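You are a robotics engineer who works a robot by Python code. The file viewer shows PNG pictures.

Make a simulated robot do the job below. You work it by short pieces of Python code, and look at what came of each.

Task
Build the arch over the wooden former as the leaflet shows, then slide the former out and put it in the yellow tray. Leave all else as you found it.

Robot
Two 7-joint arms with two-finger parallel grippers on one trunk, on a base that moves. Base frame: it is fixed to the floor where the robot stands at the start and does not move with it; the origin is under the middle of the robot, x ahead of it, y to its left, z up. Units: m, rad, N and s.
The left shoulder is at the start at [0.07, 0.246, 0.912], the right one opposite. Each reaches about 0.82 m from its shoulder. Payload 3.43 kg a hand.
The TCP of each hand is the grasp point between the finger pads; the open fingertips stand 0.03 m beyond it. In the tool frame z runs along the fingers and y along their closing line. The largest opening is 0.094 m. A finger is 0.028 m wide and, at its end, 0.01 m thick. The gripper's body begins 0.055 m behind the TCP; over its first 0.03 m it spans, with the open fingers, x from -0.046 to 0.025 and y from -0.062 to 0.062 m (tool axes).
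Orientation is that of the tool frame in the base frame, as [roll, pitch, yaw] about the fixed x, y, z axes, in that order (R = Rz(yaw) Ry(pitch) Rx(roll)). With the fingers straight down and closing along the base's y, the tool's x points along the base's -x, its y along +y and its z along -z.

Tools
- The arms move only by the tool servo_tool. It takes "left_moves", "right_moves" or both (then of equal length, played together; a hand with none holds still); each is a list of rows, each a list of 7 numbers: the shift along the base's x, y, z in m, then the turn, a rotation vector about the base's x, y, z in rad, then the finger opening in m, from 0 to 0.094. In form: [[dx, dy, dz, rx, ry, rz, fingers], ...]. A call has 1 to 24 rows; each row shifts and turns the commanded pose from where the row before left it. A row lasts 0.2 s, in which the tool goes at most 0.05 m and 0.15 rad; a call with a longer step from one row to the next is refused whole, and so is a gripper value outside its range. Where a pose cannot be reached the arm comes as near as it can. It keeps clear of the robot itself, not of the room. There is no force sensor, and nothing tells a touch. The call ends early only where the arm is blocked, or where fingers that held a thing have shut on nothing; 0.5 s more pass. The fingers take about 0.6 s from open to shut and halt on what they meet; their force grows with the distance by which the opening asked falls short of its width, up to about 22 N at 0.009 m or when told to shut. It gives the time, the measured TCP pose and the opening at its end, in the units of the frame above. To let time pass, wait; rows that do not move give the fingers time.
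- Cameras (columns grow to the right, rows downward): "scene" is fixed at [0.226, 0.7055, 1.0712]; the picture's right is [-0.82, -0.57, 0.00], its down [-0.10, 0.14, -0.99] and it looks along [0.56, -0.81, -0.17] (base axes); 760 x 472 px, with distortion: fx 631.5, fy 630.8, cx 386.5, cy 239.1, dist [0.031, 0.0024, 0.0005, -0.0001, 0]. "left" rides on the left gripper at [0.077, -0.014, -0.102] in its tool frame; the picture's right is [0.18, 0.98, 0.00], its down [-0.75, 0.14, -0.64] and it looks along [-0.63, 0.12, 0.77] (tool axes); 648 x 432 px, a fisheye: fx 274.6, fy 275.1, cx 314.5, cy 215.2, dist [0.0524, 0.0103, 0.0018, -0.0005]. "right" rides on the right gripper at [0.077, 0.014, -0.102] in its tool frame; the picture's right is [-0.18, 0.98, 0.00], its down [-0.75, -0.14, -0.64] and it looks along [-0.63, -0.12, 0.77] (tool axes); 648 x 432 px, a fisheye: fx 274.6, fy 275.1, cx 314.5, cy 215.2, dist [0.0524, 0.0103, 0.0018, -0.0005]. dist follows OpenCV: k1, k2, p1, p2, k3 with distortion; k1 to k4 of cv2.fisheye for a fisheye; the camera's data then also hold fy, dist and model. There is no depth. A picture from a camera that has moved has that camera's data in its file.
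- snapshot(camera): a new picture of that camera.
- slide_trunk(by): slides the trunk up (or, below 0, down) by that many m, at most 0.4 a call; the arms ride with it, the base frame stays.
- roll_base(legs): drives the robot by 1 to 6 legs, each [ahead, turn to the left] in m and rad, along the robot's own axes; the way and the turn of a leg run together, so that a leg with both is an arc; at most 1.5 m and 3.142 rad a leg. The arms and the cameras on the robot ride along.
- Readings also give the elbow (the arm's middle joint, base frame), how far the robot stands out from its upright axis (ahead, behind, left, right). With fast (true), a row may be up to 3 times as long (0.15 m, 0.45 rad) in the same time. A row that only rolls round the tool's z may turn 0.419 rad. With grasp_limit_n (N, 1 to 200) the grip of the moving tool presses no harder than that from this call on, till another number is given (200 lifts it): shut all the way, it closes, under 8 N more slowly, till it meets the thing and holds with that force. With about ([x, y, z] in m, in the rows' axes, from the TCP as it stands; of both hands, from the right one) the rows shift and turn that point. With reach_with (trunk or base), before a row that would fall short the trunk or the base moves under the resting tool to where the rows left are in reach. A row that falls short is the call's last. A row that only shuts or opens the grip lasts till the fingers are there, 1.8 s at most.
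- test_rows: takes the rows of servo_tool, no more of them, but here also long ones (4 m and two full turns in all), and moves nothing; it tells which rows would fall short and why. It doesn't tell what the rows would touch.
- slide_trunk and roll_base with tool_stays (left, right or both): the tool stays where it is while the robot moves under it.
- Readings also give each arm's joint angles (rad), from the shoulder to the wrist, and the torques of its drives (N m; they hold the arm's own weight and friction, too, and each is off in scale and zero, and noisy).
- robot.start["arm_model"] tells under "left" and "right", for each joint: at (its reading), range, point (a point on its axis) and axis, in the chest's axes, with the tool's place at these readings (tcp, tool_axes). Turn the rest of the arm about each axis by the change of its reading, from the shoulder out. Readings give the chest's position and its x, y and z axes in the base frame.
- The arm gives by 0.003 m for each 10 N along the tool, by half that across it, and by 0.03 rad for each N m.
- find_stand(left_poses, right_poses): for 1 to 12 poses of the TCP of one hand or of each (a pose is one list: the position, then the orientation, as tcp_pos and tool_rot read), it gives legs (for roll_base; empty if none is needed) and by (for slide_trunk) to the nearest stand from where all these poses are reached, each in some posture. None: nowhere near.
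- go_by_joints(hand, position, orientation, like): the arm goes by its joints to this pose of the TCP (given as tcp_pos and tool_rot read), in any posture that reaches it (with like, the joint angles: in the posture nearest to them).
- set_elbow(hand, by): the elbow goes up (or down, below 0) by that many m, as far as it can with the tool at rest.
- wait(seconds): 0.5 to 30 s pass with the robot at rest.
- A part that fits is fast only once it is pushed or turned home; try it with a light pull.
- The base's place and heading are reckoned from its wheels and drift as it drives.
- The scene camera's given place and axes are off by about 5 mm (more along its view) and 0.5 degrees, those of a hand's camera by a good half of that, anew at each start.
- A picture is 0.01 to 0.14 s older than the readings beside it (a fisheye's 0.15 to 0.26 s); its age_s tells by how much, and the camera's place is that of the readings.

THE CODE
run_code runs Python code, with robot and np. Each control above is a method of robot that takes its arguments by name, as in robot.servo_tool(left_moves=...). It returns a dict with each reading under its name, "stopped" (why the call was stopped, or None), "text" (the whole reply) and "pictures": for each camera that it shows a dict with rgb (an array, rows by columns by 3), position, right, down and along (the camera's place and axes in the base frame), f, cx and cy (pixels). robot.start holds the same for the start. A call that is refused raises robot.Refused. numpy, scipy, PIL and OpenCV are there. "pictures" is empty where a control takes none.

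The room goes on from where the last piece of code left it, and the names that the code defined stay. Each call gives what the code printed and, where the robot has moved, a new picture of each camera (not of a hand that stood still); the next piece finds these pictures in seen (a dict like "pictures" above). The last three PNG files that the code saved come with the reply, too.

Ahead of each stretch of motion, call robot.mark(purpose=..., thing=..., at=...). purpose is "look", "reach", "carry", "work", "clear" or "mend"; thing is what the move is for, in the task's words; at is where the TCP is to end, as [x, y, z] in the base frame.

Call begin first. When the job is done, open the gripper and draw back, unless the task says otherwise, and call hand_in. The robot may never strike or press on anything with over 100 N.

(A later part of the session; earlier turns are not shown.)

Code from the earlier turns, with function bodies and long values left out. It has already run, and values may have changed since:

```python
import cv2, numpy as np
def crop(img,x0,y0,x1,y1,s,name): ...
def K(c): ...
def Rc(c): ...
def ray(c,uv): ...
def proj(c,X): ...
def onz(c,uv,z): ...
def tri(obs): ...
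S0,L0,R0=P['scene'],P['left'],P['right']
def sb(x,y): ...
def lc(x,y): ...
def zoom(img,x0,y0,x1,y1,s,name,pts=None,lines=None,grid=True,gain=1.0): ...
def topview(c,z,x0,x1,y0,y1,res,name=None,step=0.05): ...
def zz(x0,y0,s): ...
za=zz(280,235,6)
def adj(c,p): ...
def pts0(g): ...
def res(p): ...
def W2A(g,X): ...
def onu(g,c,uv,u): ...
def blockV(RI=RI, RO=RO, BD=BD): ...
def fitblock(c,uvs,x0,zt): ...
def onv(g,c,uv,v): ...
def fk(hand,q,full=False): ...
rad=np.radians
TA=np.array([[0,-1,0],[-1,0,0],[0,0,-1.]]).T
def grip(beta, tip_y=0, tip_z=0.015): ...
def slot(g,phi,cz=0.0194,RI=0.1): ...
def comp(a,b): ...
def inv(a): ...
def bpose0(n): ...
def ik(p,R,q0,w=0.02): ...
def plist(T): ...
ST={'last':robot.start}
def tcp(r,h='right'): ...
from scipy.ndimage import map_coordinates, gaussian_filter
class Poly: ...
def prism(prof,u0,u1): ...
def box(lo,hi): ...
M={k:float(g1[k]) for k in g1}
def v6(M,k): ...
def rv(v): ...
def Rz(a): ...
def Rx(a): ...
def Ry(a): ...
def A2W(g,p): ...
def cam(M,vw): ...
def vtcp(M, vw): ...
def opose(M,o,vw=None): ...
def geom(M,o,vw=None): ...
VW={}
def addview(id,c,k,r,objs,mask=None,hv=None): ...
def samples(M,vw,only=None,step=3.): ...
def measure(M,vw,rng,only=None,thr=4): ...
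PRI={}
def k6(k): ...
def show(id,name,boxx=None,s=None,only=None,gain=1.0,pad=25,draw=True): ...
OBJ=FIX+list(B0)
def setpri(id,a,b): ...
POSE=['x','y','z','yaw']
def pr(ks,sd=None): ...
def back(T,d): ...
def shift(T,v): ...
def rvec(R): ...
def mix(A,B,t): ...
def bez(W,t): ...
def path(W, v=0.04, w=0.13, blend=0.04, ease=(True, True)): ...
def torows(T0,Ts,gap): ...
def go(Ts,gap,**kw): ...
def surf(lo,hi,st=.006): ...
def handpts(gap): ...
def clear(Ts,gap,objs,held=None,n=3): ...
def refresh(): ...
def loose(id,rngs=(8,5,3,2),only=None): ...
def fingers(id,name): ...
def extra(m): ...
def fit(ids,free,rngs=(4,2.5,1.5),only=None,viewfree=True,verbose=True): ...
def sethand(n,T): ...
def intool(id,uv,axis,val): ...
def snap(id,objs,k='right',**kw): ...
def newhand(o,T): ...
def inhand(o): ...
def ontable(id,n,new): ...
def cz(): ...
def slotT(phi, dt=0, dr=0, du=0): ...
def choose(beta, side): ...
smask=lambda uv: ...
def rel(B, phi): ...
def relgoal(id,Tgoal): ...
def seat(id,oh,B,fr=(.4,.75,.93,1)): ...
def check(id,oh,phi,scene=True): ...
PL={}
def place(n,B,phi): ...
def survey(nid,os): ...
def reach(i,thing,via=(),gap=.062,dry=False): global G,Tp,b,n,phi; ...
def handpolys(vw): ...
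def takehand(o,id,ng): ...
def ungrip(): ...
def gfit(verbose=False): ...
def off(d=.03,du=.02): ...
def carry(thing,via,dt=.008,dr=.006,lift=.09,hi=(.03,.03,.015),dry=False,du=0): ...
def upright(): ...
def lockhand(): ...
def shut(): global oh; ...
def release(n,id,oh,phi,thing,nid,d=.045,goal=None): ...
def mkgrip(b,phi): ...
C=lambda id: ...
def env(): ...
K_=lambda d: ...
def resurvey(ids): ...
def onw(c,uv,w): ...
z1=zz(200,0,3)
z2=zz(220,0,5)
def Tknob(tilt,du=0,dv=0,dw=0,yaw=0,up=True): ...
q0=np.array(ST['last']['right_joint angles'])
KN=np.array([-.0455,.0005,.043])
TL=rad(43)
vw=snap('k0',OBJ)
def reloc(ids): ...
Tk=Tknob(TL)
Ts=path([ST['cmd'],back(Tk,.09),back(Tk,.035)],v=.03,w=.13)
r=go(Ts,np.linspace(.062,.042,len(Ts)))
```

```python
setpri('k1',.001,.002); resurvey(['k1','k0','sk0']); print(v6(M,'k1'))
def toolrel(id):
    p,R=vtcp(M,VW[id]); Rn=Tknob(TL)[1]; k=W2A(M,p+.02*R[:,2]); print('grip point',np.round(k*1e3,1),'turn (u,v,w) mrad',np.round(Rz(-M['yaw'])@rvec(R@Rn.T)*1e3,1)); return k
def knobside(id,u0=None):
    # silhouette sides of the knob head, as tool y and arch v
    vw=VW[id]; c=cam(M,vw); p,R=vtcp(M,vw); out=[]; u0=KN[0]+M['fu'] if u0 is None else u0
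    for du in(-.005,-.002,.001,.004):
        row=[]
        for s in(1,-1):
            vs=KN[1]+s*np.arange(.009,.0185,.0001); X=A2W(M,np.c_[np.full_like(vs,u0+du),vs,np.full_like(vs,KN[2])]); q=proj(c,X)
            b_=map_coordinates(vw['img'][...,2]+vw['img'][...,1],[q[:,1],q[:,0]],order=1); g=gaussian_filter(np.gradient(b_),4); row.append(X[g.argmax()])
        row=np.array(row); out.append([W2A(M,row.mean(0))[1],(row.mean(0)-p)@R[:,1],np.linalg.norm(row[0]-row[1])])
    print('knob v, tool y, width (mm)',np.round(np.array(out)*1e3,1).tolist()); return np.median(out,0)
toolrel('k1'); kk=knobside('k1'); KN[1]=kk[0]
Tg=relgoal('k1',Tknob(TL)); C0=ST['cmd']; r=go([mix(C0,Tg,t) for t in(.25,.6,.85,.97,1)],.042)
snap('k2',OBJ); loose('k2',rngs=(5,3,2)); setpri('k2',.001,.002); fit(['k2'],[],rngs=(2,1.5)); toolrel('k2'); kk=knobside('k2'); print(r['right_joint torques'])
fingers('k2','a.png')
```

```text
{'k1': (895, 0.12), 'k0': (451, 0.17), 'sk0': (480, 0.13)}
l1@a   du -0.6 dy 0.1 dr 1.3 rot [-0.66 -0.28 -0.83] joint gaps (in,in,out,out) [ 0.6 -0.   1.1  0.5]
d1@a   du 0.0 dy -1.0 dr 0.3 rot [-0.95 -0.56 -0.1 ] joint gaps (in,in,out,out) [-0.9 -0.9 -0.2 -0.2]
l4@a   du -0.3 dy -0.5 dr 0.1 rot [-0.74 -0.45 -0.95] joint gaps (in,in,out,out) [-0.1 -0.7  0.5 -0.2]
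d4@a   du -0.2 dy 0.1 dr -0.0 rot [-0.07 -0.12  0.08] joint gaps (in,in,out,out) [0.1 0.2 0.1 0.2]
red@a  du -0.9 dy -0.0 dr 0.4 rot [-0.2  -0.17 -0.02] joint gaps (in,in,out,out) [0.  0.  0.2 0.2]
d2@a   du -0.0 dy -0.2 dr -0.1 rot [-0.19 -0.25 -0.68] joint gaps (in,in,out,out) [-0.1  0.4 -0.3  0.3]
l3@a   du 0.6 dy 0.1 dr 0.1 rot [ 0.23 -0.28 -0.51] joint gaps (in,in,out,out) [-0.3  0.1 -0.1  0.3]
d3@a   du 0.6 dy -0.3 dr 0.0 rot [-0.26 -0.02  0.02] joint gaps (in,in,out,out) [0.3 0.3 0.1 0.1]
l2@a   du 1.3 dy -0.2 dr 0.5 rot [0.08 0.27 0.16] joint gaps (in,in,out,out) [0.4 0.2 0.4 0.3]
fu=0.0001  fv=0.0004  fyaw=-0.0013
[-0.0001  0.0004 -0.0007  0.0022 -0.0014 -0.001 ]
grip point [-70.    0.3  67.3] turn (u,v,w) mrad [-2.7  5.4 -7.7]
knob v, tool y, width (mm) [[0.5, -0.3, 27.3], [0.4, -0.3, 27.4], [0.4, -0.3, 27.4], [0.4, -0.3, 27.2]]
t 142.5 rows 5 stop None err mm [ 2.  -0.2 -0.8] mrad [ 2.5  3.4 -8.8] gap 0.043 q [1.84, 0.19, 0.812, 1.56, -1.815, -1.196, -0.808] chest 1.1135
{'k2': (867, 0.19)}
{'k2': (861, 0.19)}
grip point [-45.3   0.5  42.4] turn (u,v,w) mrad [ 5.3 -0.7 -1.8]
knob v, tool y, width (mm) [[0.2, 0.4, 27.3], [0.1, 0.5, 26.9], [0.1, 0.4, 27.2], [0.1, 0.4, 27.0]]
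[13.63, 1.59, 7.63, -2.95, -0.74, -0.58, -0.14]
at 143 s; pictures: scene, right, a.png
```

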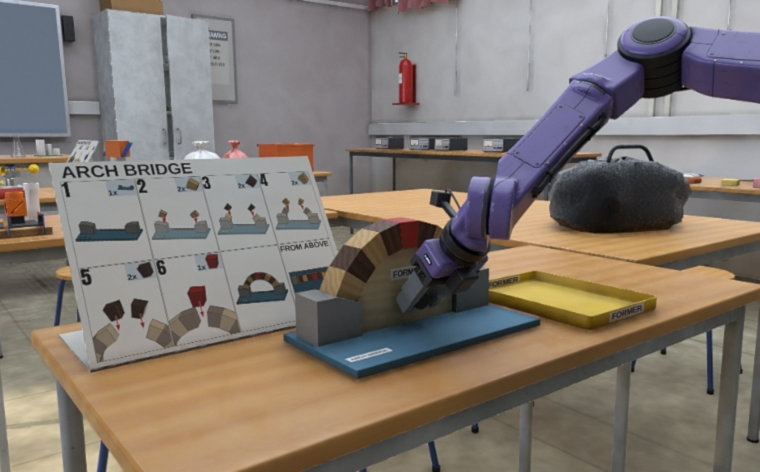

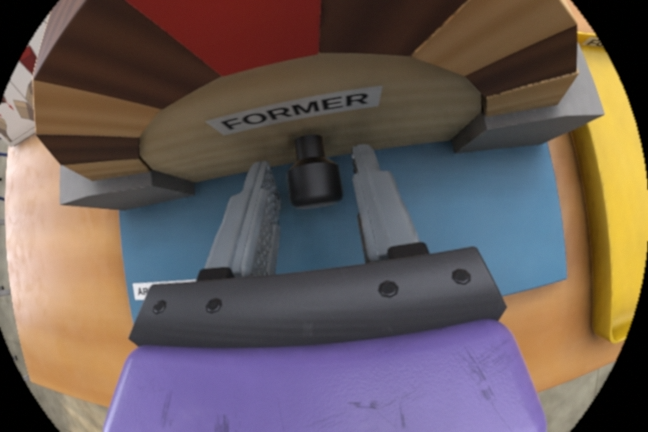

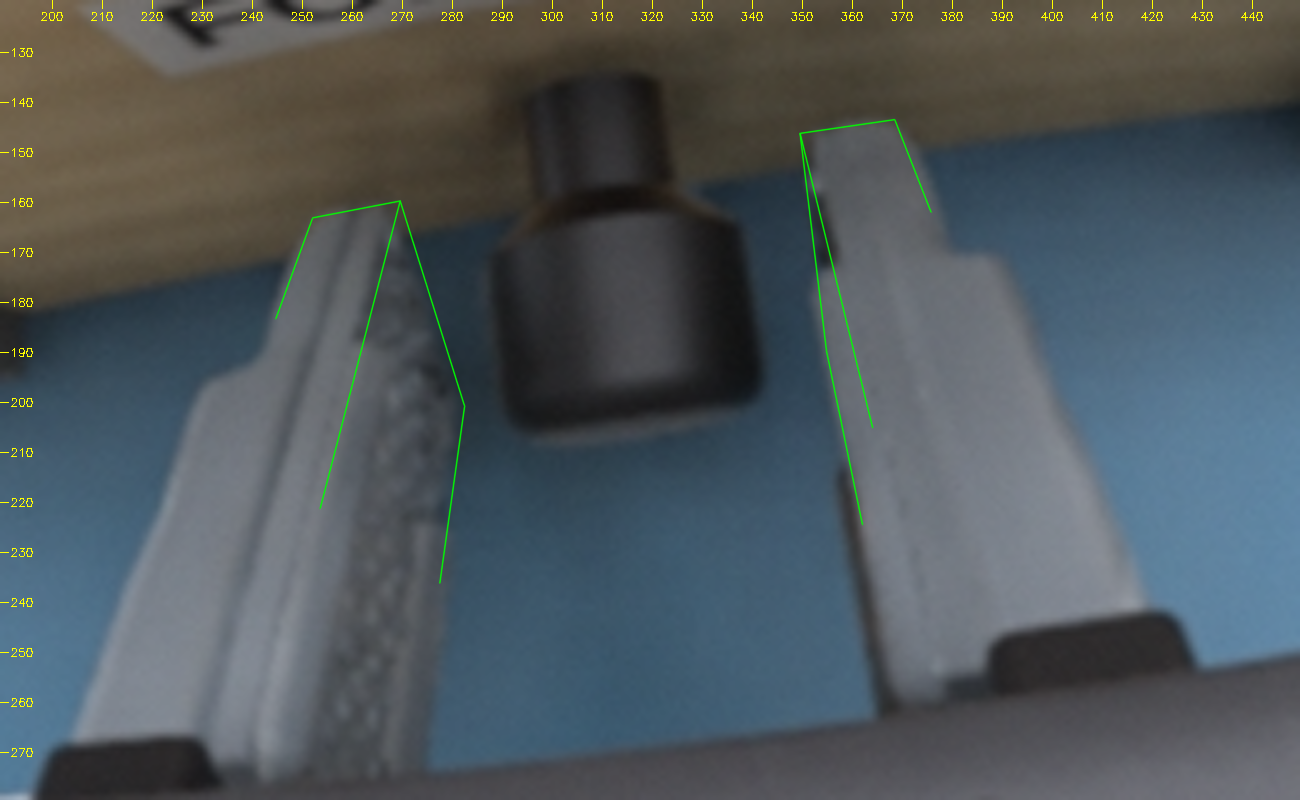

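```python
Aw=lambda du,dv,dw:Rz(M['yaw'])@[du,dv,dw]
T=shift(ST['cmd'],Aw(0,-.0004,0)); r=go([T]*6,[.036,.0315,.028,.0245,.021,0.0]); print(r['right_joint torques'])
REF={o:opose(M,o) for o in PL}
def watch(id,fu=None):
    if fu is not None: M['fu']=fu
    snap(id,OBJ); setpri(id,.001,.002); fit([id],[],rngs=(6,4,2),only=['plate','aL','aR'],verbose=False)
    fit([id],['fu','fv','fyaw'],rngs=(6,4,2),only=['former'],viewfree=False,verbose=False)
    for o in PL:
        for i in range(6): PRI['%s.%d'%(o,i)]=(M['%s.%d'%(o,i)],(.002,.0005,.0005,.005,.015,.015)[i])
    fit([id],sum([k6(o) for o in PL],[])+['fu','fv','fyaw'],rngs=(4,2.5,1.5))
    print('block shifts (u,v,w mm):',{o[:-2]:np.round((W2A(M,comp(opose(M,o),(np.array([0,0,.01]),np.eye(3)))[0])-W2A(M,comp(REF[o],(np.array([0,0,.01]),np.eye(3)))[0]))*1e3,1).tolist() for o in sorted(PL,key=PL.get)})
    pr(['fu','fv','fyaw']); return toolrel(id)
k3=watch('k3'); show('k3','a.png',[20,0,620,230],s=2)
```

```text
t 144.6 rows 6 stop None err mm [ 1.7 -0.3 -0.6] mrad [-0.2  2.1 -4.8] gap 0.0274 q [1.843, 0.188, 0.808, 1.564, -1.817, -1.194, -0.806] chest 1.1135
[13.79, 1.68, 7.89, -2.65, -0.8, -0.62, -0.09]
{'k3': (834, 0.12)}
block shifts (u,v,w mm): {'l1': [-0.0, -0.0, 0.1], 'd1': [0.1, 0.1, 0.0], 'l4': [0.0, 0.1, -0.0], 'd4': [0.1, 0.0, -0.1], 'red': [-0.1, 0.0, 0.1], 'd2': [0.0, 0.2, -0.1], 'l3': [0.1, -0.0, -0.3], 'd3': [-0.2, -0.4, -0.0], 'l2': [-0.1, -0.0, -0.1]}
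fu=-0.0000  fv=0.0004  fyaw=-0.0000
grip point [-44.5   0.3  42.6] turn (u,v,w) mrad [ 2.9 -2.7  1.4]
at 145 s; pictures: scene, right, a.png
```

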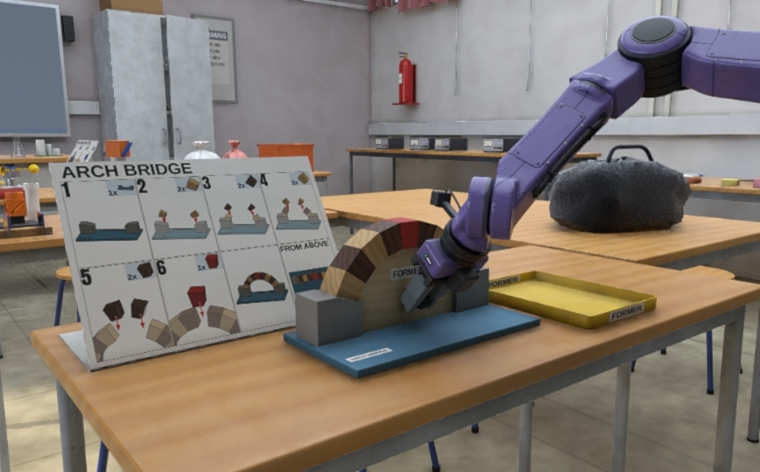

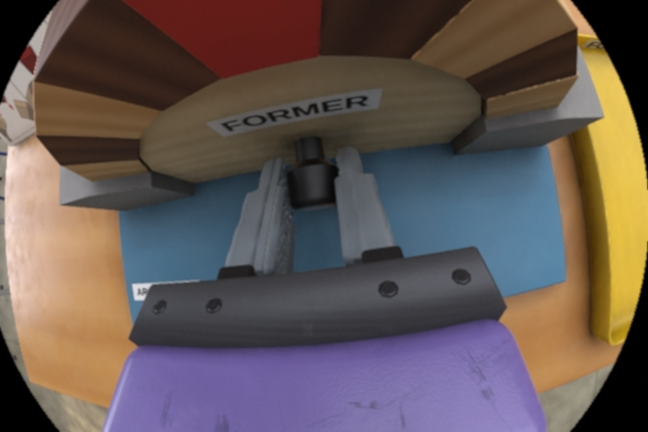

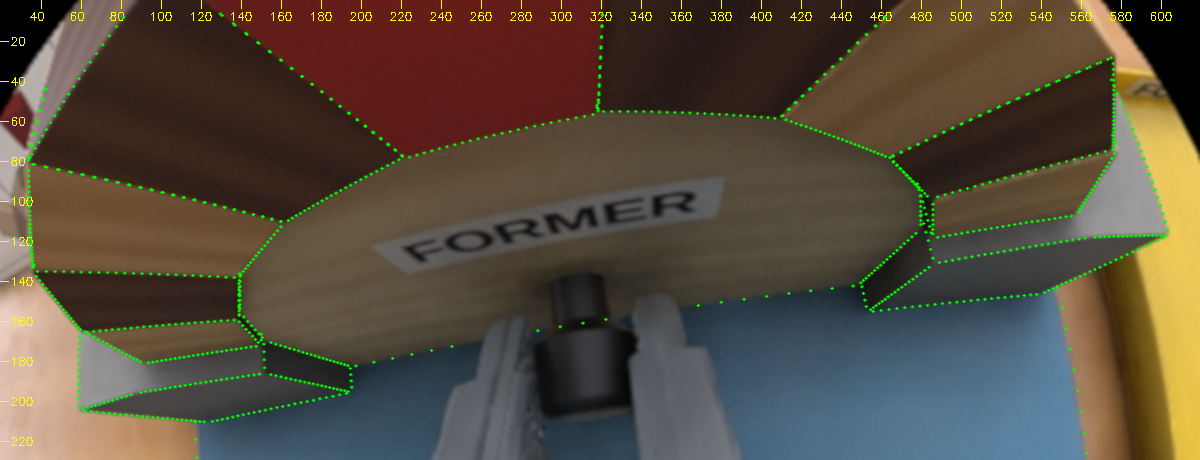

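```python
P0=ST['cmd']; pull=lambda d,dv=0,dw=-.0004:shift(P0,Aw(-d,dv,dw))
robot.mark(purpose='work',thing='former',at=[float(x) for x in pull(.09)[0]])
r=go([pull(.0005),pull(.0015),pull(.003),pull(.0045),pull(.0055)],0.0); print(r['right_joint torques'])
k=watch('k4',-.005); show('k4','a.png',[20,0,620,230],s=2,draw=False,gain=1.4)
```

```text
t 146.0 rows 5 stop None err mm [ 1.9  0.  -0.3] mrad [ 0.6 -0.2 -5.4] gap 0.0274 q [1.838, 0.195, 0.822, 1.581, -1.822, -1.218, -0.789] chest 1.1132
[12.8, 1.69, 8.2, -1.64, -0.43, -0.48, -0.21]
{'k4': (873, 0.1)}
block shifts (u,v,w mm): {'l1': [-0.1, -0.0, 0.1], 'd1': [-0.0, 0.2, 0.1], 'l4': [-0.0, 0.2, -0.1], 'd4': [0.1, 0.0, -0.1], 'red': [-0.2, 0.0, 0.1], 'd2': [0.1, 0.3, -0.2], 'l3': [-0.2, -0.3, -0.2], 'd3': [-0.2, -0.2, 0.1], 'l2': [-0.2, 0.0, -0.1]}
fu=-0.0039  fv=-0.0003  fyaw=0.0030
grip point [-48.4   0.4  42.6] turn (u,v,w) mrad [ 3.2 -5.  -0.4]
at 146 s; pictures: scene, right, a.png
```

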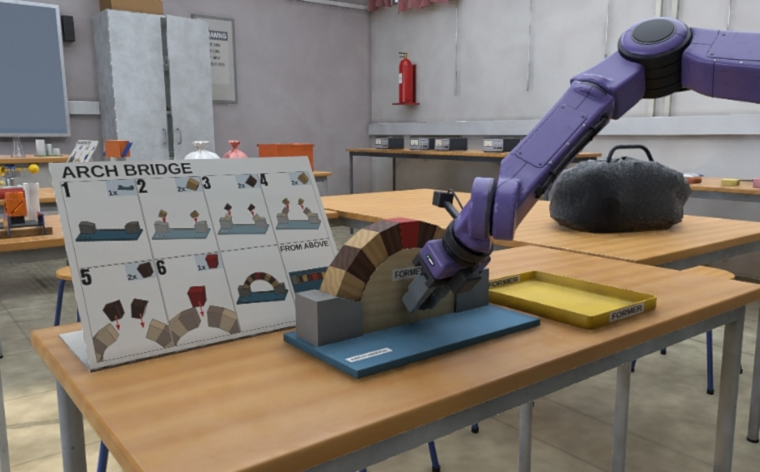

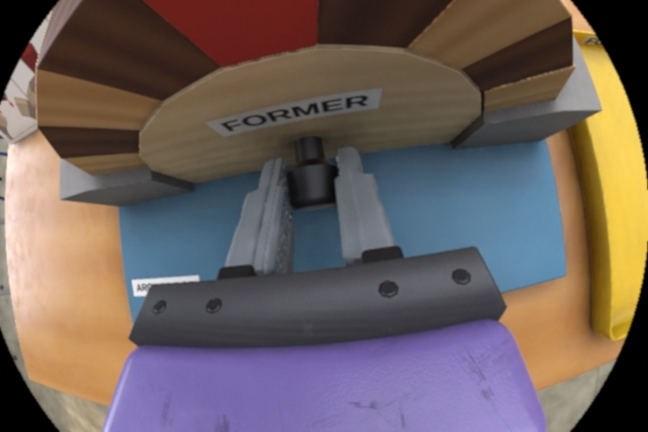

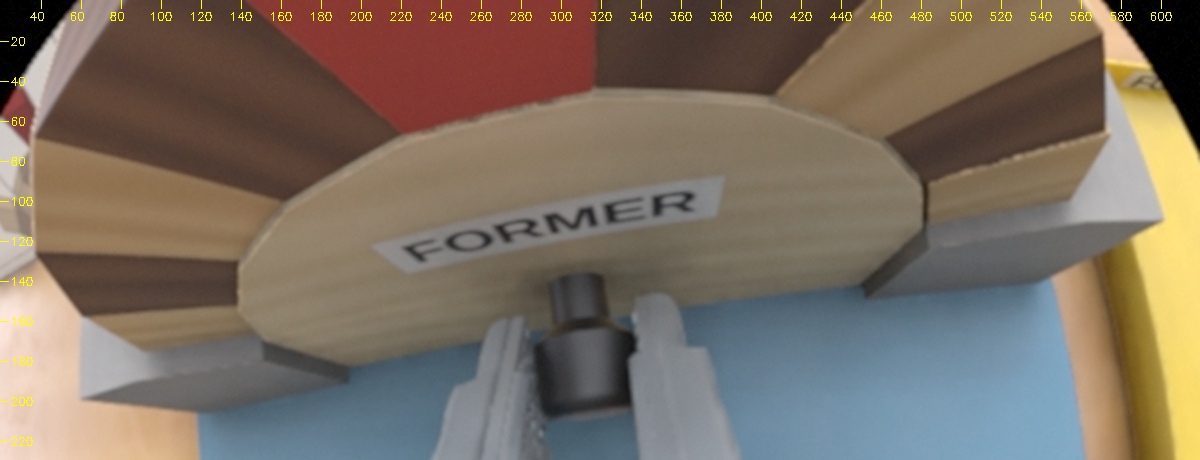

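```python
r=go([pull(d) for d in np.linspace(.0055,.02,8)[1:]],0.0); print(r['right_joint torques'])
k=watch('k5',-.0185); show('k5','a.png',[20,0,620,230],s=2,draw=False,gain=1.4)
```

```text
t 147.7 rows 7 stop None err mm [ 0.6  0.8 -0.7] mrad [ 0.6 -0.2 -5.4] gap 0.0274 q [1.855, 0.192, 0.815, 1.634, -1.822, -1.243, -0.738] chest 1.1132
[13.24, 1.72, 7.85, -1.71, -0.36, -0.43, -0.2]
{'k5': (791, 0.11)}
block shifts (u,v,w mm): {'l1': [-0.1, -0.3, 0.2], 'd1': [-0.1, 0.3, 0.1], 'l4': [-0.2, 0.3, -0.2], 'd4': [0.0, 0.0, -0.2], 'red': [-0.6, -0.0, 0.1], 'd2': [-0.0, 0.3, -0.2], 'l3': [0.3, -0.0, -0.3], 'd3': [-0.2, -0.0, 0.0], 'l2': [-0.5, -0.0, -0.2]}
fu=-0.0183  fv=0.0005  fyaw=-0.0004
grip point [-62.9   0.6  42.5] turn (u,v,w) mrad [ 4.  -5.4  1. ]
at 148 s; pictures: scene, right, a.png
```

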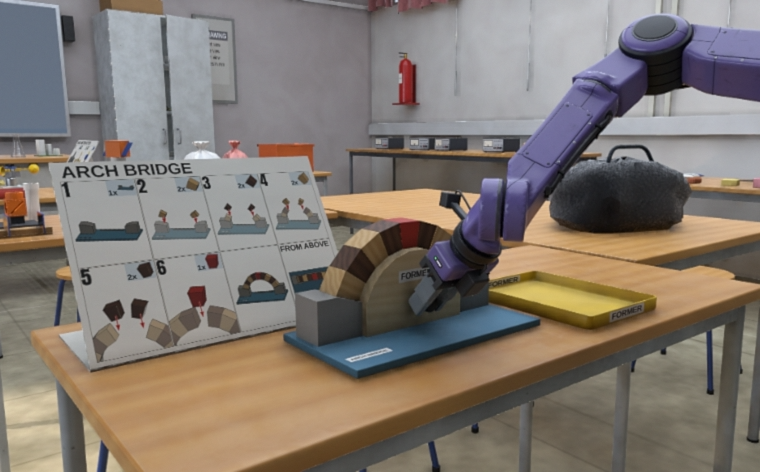

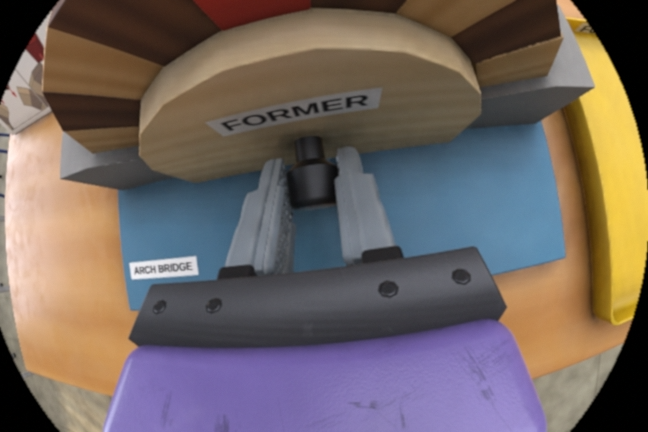

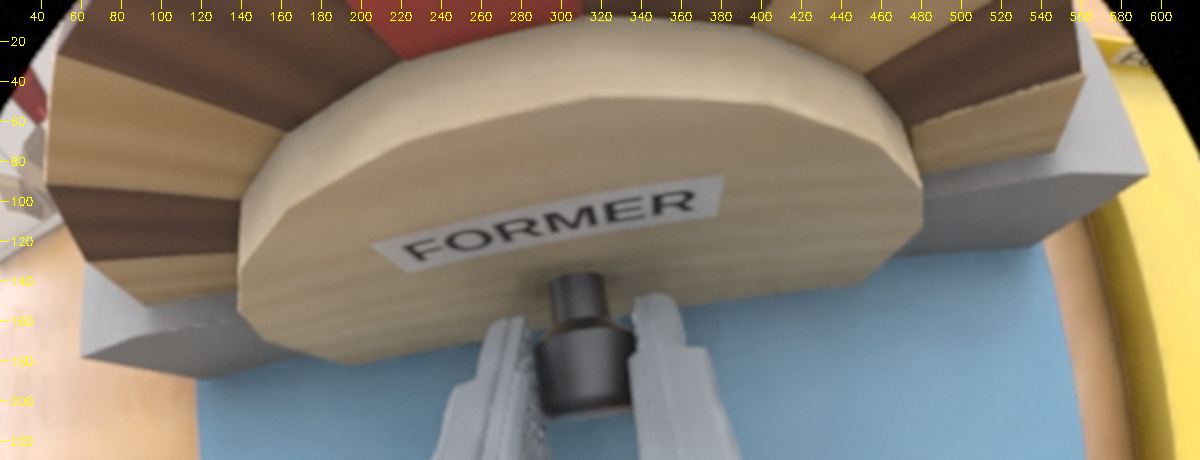

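```python
r=go([pull(d,-.0001) for d in np.linspace(.02,.034,7)[1:]],0.0)
k=watch('k6',-.0325)
mx=max(np.linalg.norm(opose(M,o)[0]-REF[o][0]) for o in PL); print(mx); assert mx<.0016 and abs(k[1]-.0004)<.0008 and k[2]<.0431
r=go([pull(d,-.0001) for d in list(np.linspace(.034,.056,9)[1:])+[.062,.071,.081,.088,.091]],0.0); print(r['right_joint torques'])
M['fu']=-.0895; snap('k7',OBJ); setpri('k7',.001,.002); fit(['k7'],[],rngs=(6,4,2),only=['plate','aL','aR']); fit(['k7'],['fu','fv','fyaw'],rngs=(6,4,2),only=['former'],viewfree=False); pr(['fu','fv','fyaw']); toolrel('k7')
snap('sk7',OBJ,'scene'); show('k7','a.png'); show('sk7','b.png',[290,200,540,380],gain=1.4,draw=False)
```

```text
t 149.2 rows 6 stop None err mm [ 1.2 -1.2 -0.6] mrad [ 0.7 -2.4 -3.8] gap 0.0274 q [1.871, 0.183, 0.81, 1.679, -1.819, -1.267, -0.688] chest 1.1132
{'k6': (651, 0.11)}
block shifts (u,v,w mm): {'l1': [-0.1, -0.5, 0.1], 'd1': [-0.1, 0.4, 0.1], 'l4': [-0.5, 0.5, -0.2], 'd4': [0.0, 0.0, -0.2], 'red': [-0.6, -0.0, 0.1], 'd2': [-0.0, 0.2, -0.3], 'l3': [0.2, -0.1, -0.3], 'd3': [-0.2, 0.1, -0.1], 'l2': [-0.4, -0.0, -0.3]}
fu=-0.0325  fv=0.0005  fyaw=-0.0019
grip point [-77.2   0.6  42.3] turn (u,v,w) mrad [ 4.6 -6.1  0.2]
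0.0006696107232642112
t 152.3 rows 13 stop None err mm [-0.6 -0.1 -1.7] mrad [-0.5  1.1 -4.8] gap 0.0274 q [1.902, 0.155, 0.82, 1.843, -1.789, -1.391, -0.503] chest 1.1135
[12.1, 1.66, 7.66, -1.02, -0.57, -0.63, -0.18]
{'k7': (151, 0.3)}
{'k7': (193, 0.28)}
fu=-0.0890  fv=-0.0002  fyaw=-0.0007
grip point [-134.7   -0.6   43. ] turn (u,v,w) mrad [ 1.2 -4.2 -0.2]
at 152 s; pictures: scene, right, a.png, b.png
```

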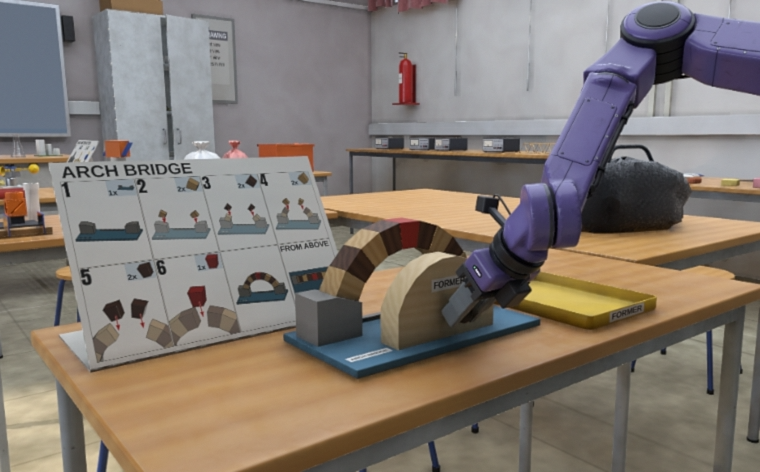

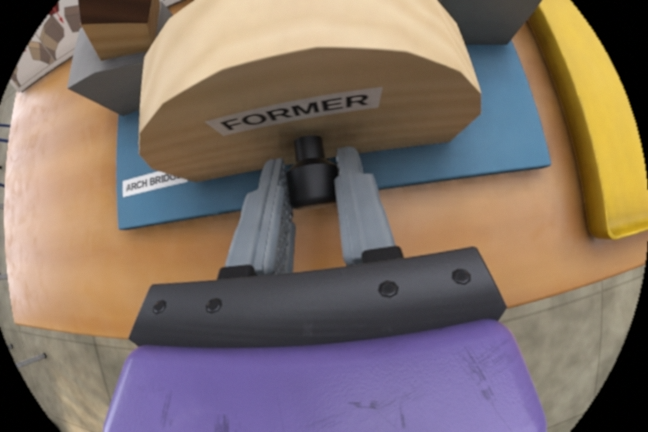

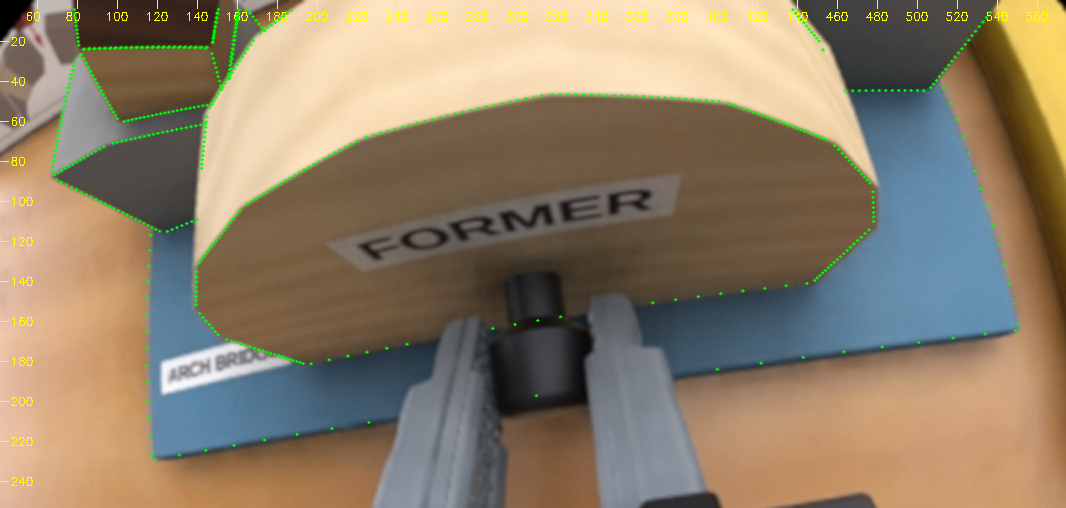

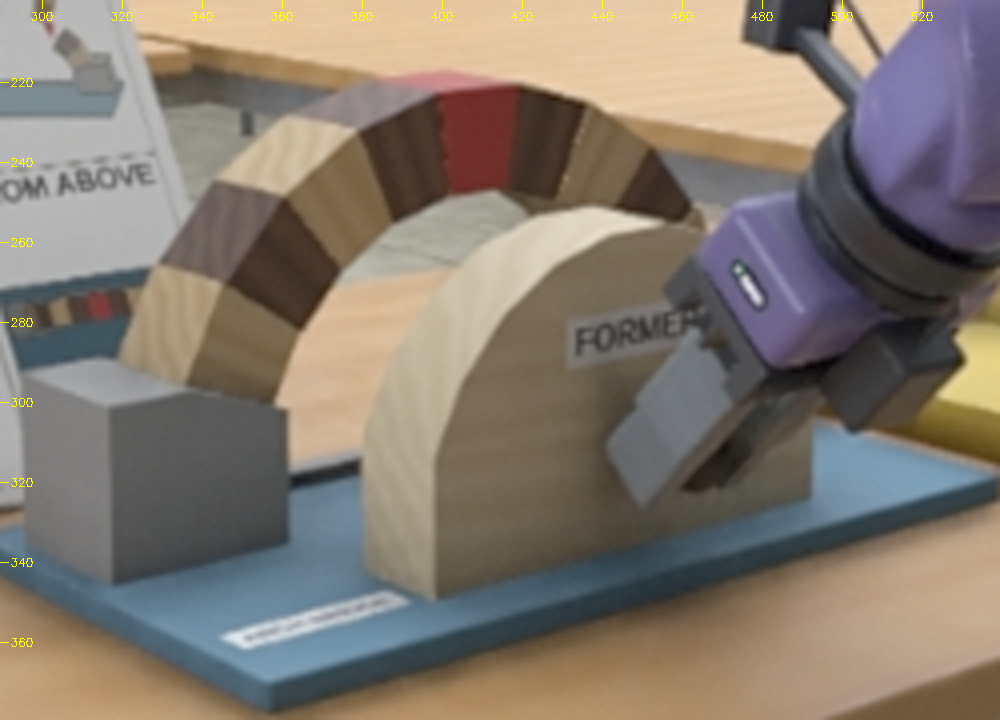

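```python
FW=(A2W(M,[M['fu'],M['fv'],0]),Rz(M['yaw']+M['fyaw'])); FH=comp(inv(vtcp(M,VW['k7'])),FW)
Fat=lambda u,v,w,a:comp((A2W(M,[u,v,w]),Rz(M['yaw']+rad(a))),inv(FH))
robot.mark(purpose='carry',thing='former',at=[float(x) for x in Fat(-.064,-.3155,-.0106,-50)[0]])
T=ST['cmd']; r=go([shift(T,[0,0,z]) for z in(.002,.005,.009,.012)],0.0); print(r['right_joint torques'])
snap('k8',OBJ); snap('sk8',OBJ,'scene')
def slip(a,b_):
    f=lambda id:cv2.cvtColor(VW[id]['c']['rgb'],cv2.COLOR_RGB2GRAY).astype(np.float32)
    m=cv2.matchTemplate(f(b_)[40:170,220:400],f(a)[92:122,250:370],cv2.TM_CCOEFF_NORMED); y,x=np.unravel_index(m.argmax(),m.shape); return x+220-250,y+40-92,float(m.max())
print(slip('k7','k8')); show('sk8','b.png',[290,200,540,380],gain=1.4,draw=False)
```

```text
t 153.5 rows 4 stop None err mm [ 0.5  0.1 -1. ] mrad [ 1.5  2.6 -5.4] gap 0.0274 q [1.934, 0.164, 0.833, 1.857, -1.759, -1.391, -0.522] chest 1.1135
[13.19, 2.07, 8.46, -1.95, -1.08, -1.13, -0.05]
(np.int64(-1), np.int64(-13), 0.5937854051589966)
at 153 s; pictures: scene, right, b.png
```

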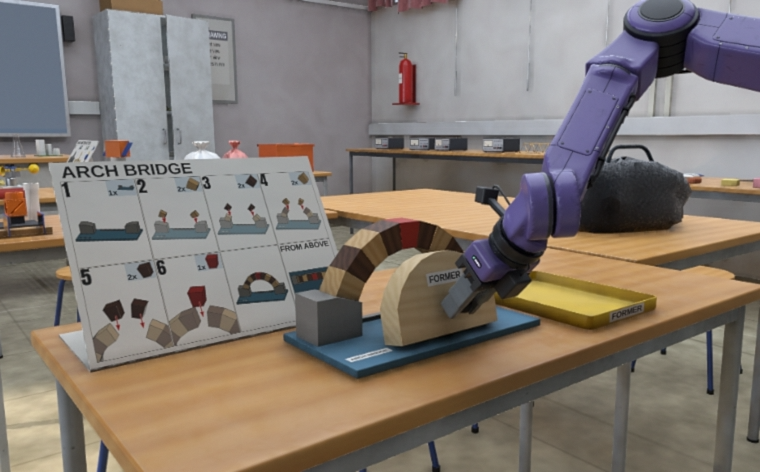

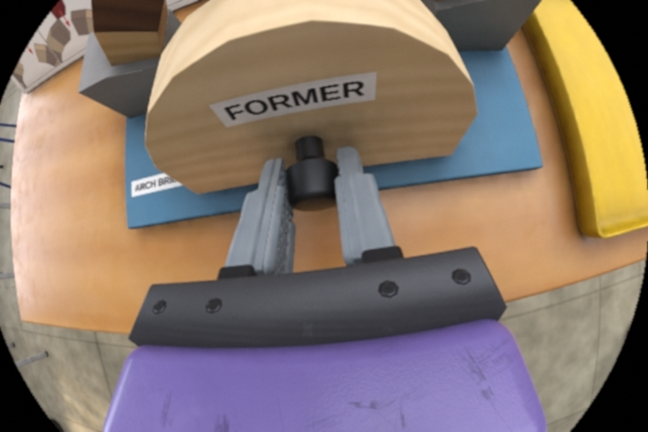

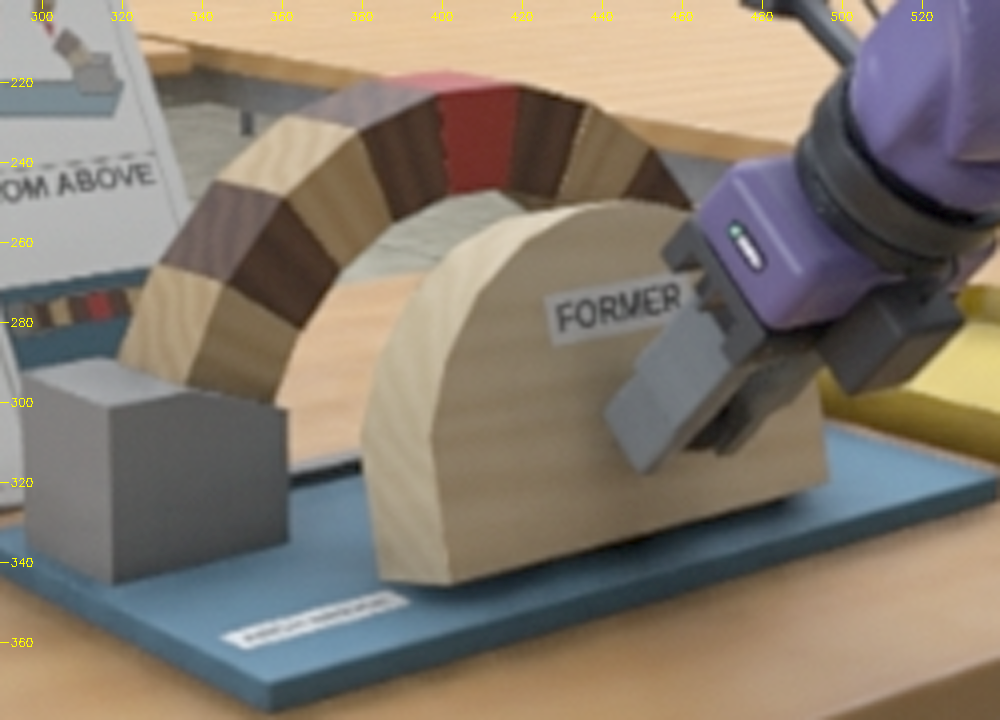

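```python
Tdn=pull(.107,-.0001,-.0004)
robot.mark(purpose='mend',thing='former',at=[float(x) for x in Tdn[0]])
C0=ST['cmd']; r=go([mix(C0,Tdn,t) for t in(.12,.35,.6,.8,.93,1)],0.0); print(r['right_joint torques'])
M['fu']=-.105; snap('k9',OBJ); snap('sk9',OBJ,'scene'); print(slip('k7','k9'))
show('k9','a.png'); show('sk9','b.png',[290,200,540,380],gain=1.4)
```

```text
t 155.0 rows 6 stop None err mm [ 1.3 -2.1 -1.3] mrad [-0.1 -0.  -3.1] gap 0.0274 q [1.922, 0.131, 0.817, 1.881, -1.772, -1.412, -0.45] chest 1.1135
[12.22, 2.17, 7.74, -1.25, -0.52, -0.79, -0.15]
(np.int64(0), np.int64(-1), 0.9788579344749451)
at 155 s; pictures: scene, right, a.png, b.png
```

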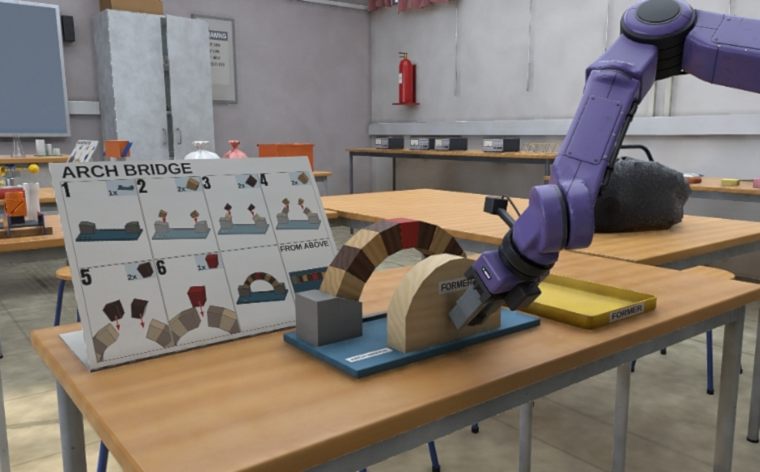

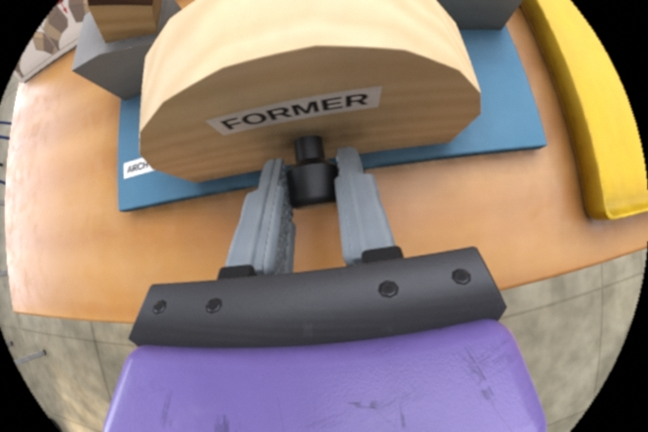

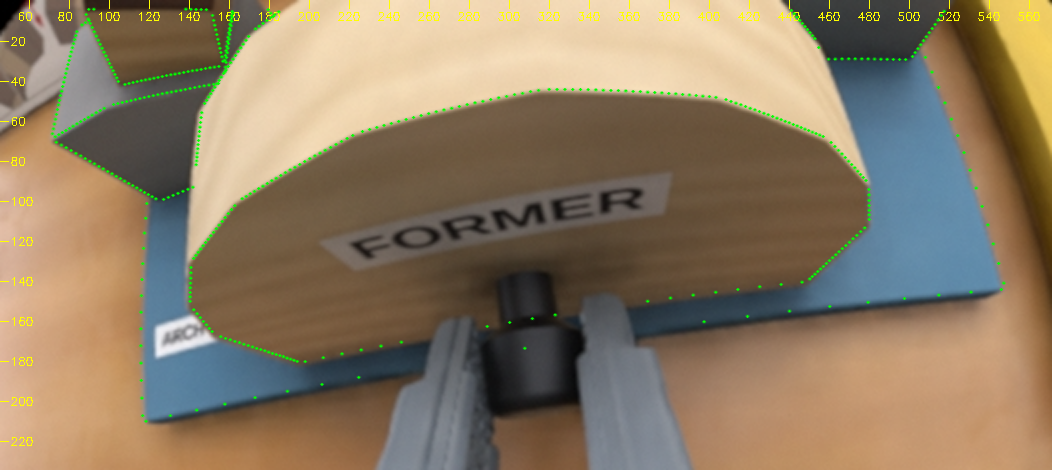

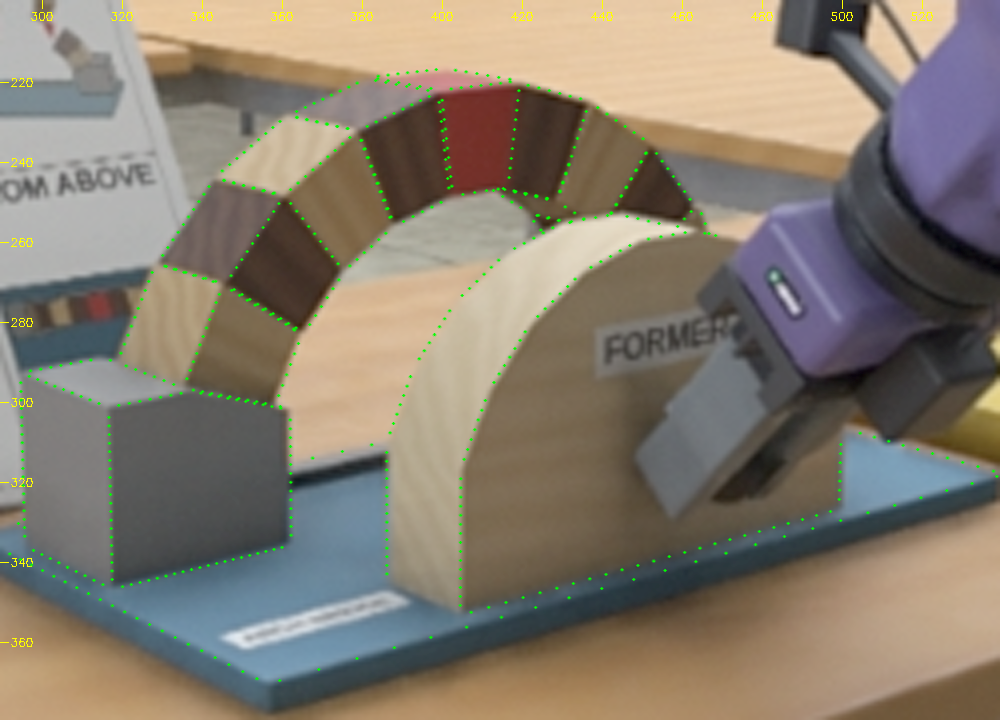

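```python
setpri('k9',.001,.002); fit(['k9'],['fu','fv','fyaw'],rngs=(4,2),only=['plate','aL','aR','former']); pr(['fu','fv','fyaw'])
Ttop=lambda w:(A2W(M,[M['fu'],M['fv'],w]),Rz(M['yaw']+M['fyaw'])@TA)
T=ST['cmd']; Rm=lambda t:mix(T,Ttop(.1),t)[1]
Ts=path([T,shift(back(T,.025),[0,0,.012]),(A2W(M,[-.195,0,.13]),Rm(.4)),(A2W(M,[-.16,0,.178]),Rm(.8)),Ttop(.178),Ttop(.158)],v=.035,w=.14,blend=.02)
gs=np.r_[[.045]*3,np.linspace(.045,.066,6),[.066]*(len(Ts)-9)]
c=clear(Ts[2:],.066,OBJ,n=4); t=robot.test_rows(right_moves=torows(T,Ts+[Ttop(.097)],.066))['text']; print(len(Ts),c,t); assert c[0][1]>8 and t.startswith('every')
robot.mark(purpose='clear',thing='former',at=[float(x) for x in T[0]]); go([T,T],[.032,.045])
robot.mark(purpose='reach',thing='former',at=[float(x) for x in Ttop(.097)[0]]); go(Ts,gs)
snap('k10',OBJ); setpri('k10',.002,.003); fit(['k10'],[],rngs=(6,4,2),only=[o for o in OBJ if o!='former']); fit(['k10'],['fu','fyaw'],rngs=(5,3,2),only=['former'],viewfree=False); pr(['fu','fv','fyaw']); print(W2A(M,vtcp(M,VW['k10'])[0])); show('k10','a.png')
```

```text
{'k9': (340, 0.19)}
fu=-0.1054  fv=-0.0002  fyaw=-0.0021
15 [('former', 11.3), ('red@a', 32.4), ('d2@a', 33.3), ('d4@a', 33.4)] every row is in reach
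t 155.9 rows 2 stop None err mm [ 1.   0.7 -2. ] mrad [-1.5  0.4 -4.5] gap 0.0452 q [1.906, 0.141, 0.829, 1.88, -1.775, -1.429, -0.454] chest 1.1136
t 159.4 rows 15 stop None err mm [ 0.9 -0.7 -1. ] mrad [ 2.1 -0.  -6.6] gap 0.0658 q [1.955, 0.284, 1.021, 1.328, -0.648, -1.508, 0.044] chest 1.1135
{'k10': (557, 0.31)}
{'k10': (119, 0.09)}
fu=-0.1072  fv=-0.0002  fyaw=-0.0044
[-0.104  -0.0003  0.1599]
at 159 s; pictures: scene, right, a.png
```

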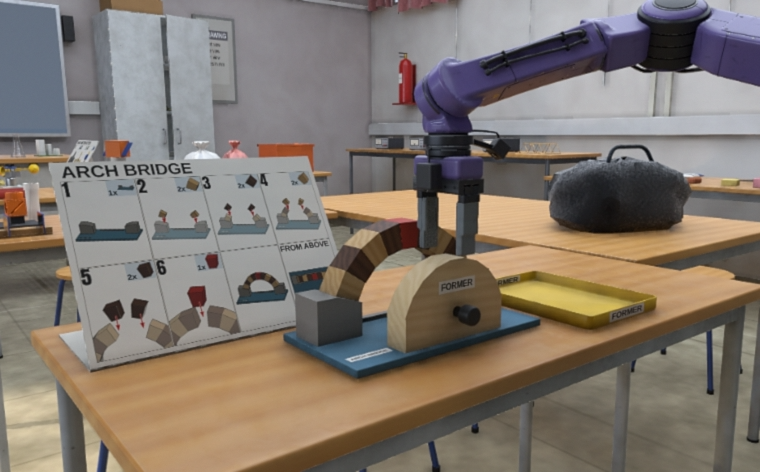

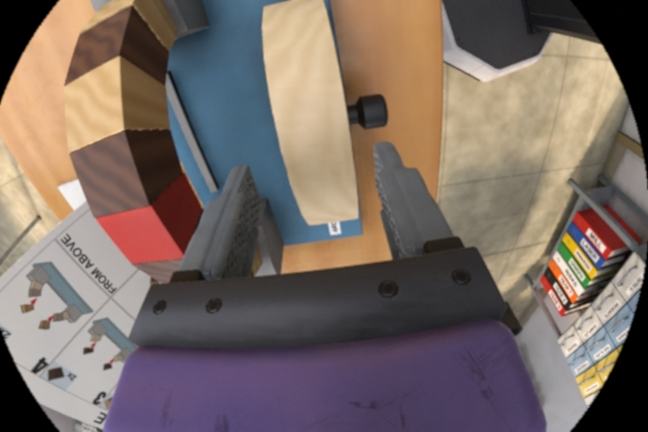

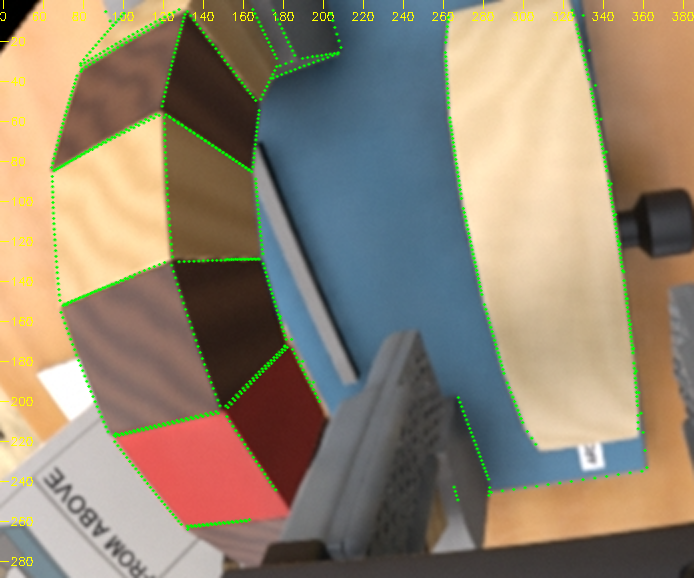

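```python
Tg=relgoal('k10',Ttop(.097)); C0=ST['cmd']; Tm=(np.r_[Tg[0][:2],C0[0][2]-.012],Tg[1])
Ts=[Tm]+[mix(Tm,Tg,t) for t in(.4,.75,.94,1)]; print(clear(Ts,.066,OBJ,n=4))
go(Ts,.066); r=go([Tg]*5,[.055,.049,.045,.04,0.0]); print(r['right_joint torques'])
snap('k11',OBJ); setpri('k11',.002,.003); fit(['k11'],[],rngs=(6,4,2),only=[o for o in OBJ if o!='former']); fit(['k11'],['fu','fyaw'],rngs=(5,3,2),only=['former'],viewfree=False); pr(['fu','fv','fyaw']); print(W2A(M,vtcp(M,VW['k11'])[0]),W2A(M,ST['cmd'][0])); show('k11','a.png')
zoom(VW['pl4']['c']['rgb'],440,220,648,432,4,'b.png'); zoom(VW['r7']['c']['rgb'],430,130,648,400,4,'c.png')
```

```text
[('former', 11.5), ('red@a', 22.6), ('d2@a', 23.6), ('d4@a', 23.7)]
t 160.7 rows 5 stop None err mm [ 1.5 -0.  -1.3] mrad [ 5.   0.9 -7. ] gap 0.0658 q [1.852, 0.267, 0.984, 1.326, -0.761, -1.377, 0.019] chest 1.1134
t 162.6 rows 5 stop None err mm [ 1.  -0.  -0.8] mrad [ 5.   0.9 -7. ] gap 0.0442 q [1.855, 0.265, 0.983, 1.328, -0.761, -1.377, 0.021] chest 1.1134
[14.72, 0.82, 8.91, -2.25, 0.24, 0.04, -0.09]
{'k11': (425, 0.49)}
{'k11': (133, 0.32)}
fu=-0.1076  fv=-0.0002  fyaw=-0.0021
[-0.1076 -0.0004  0.0939] [-0.1085 -0.0002  0.0951]
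at 163 s; pictures: scene, right, a.png, b.png, c.png
```

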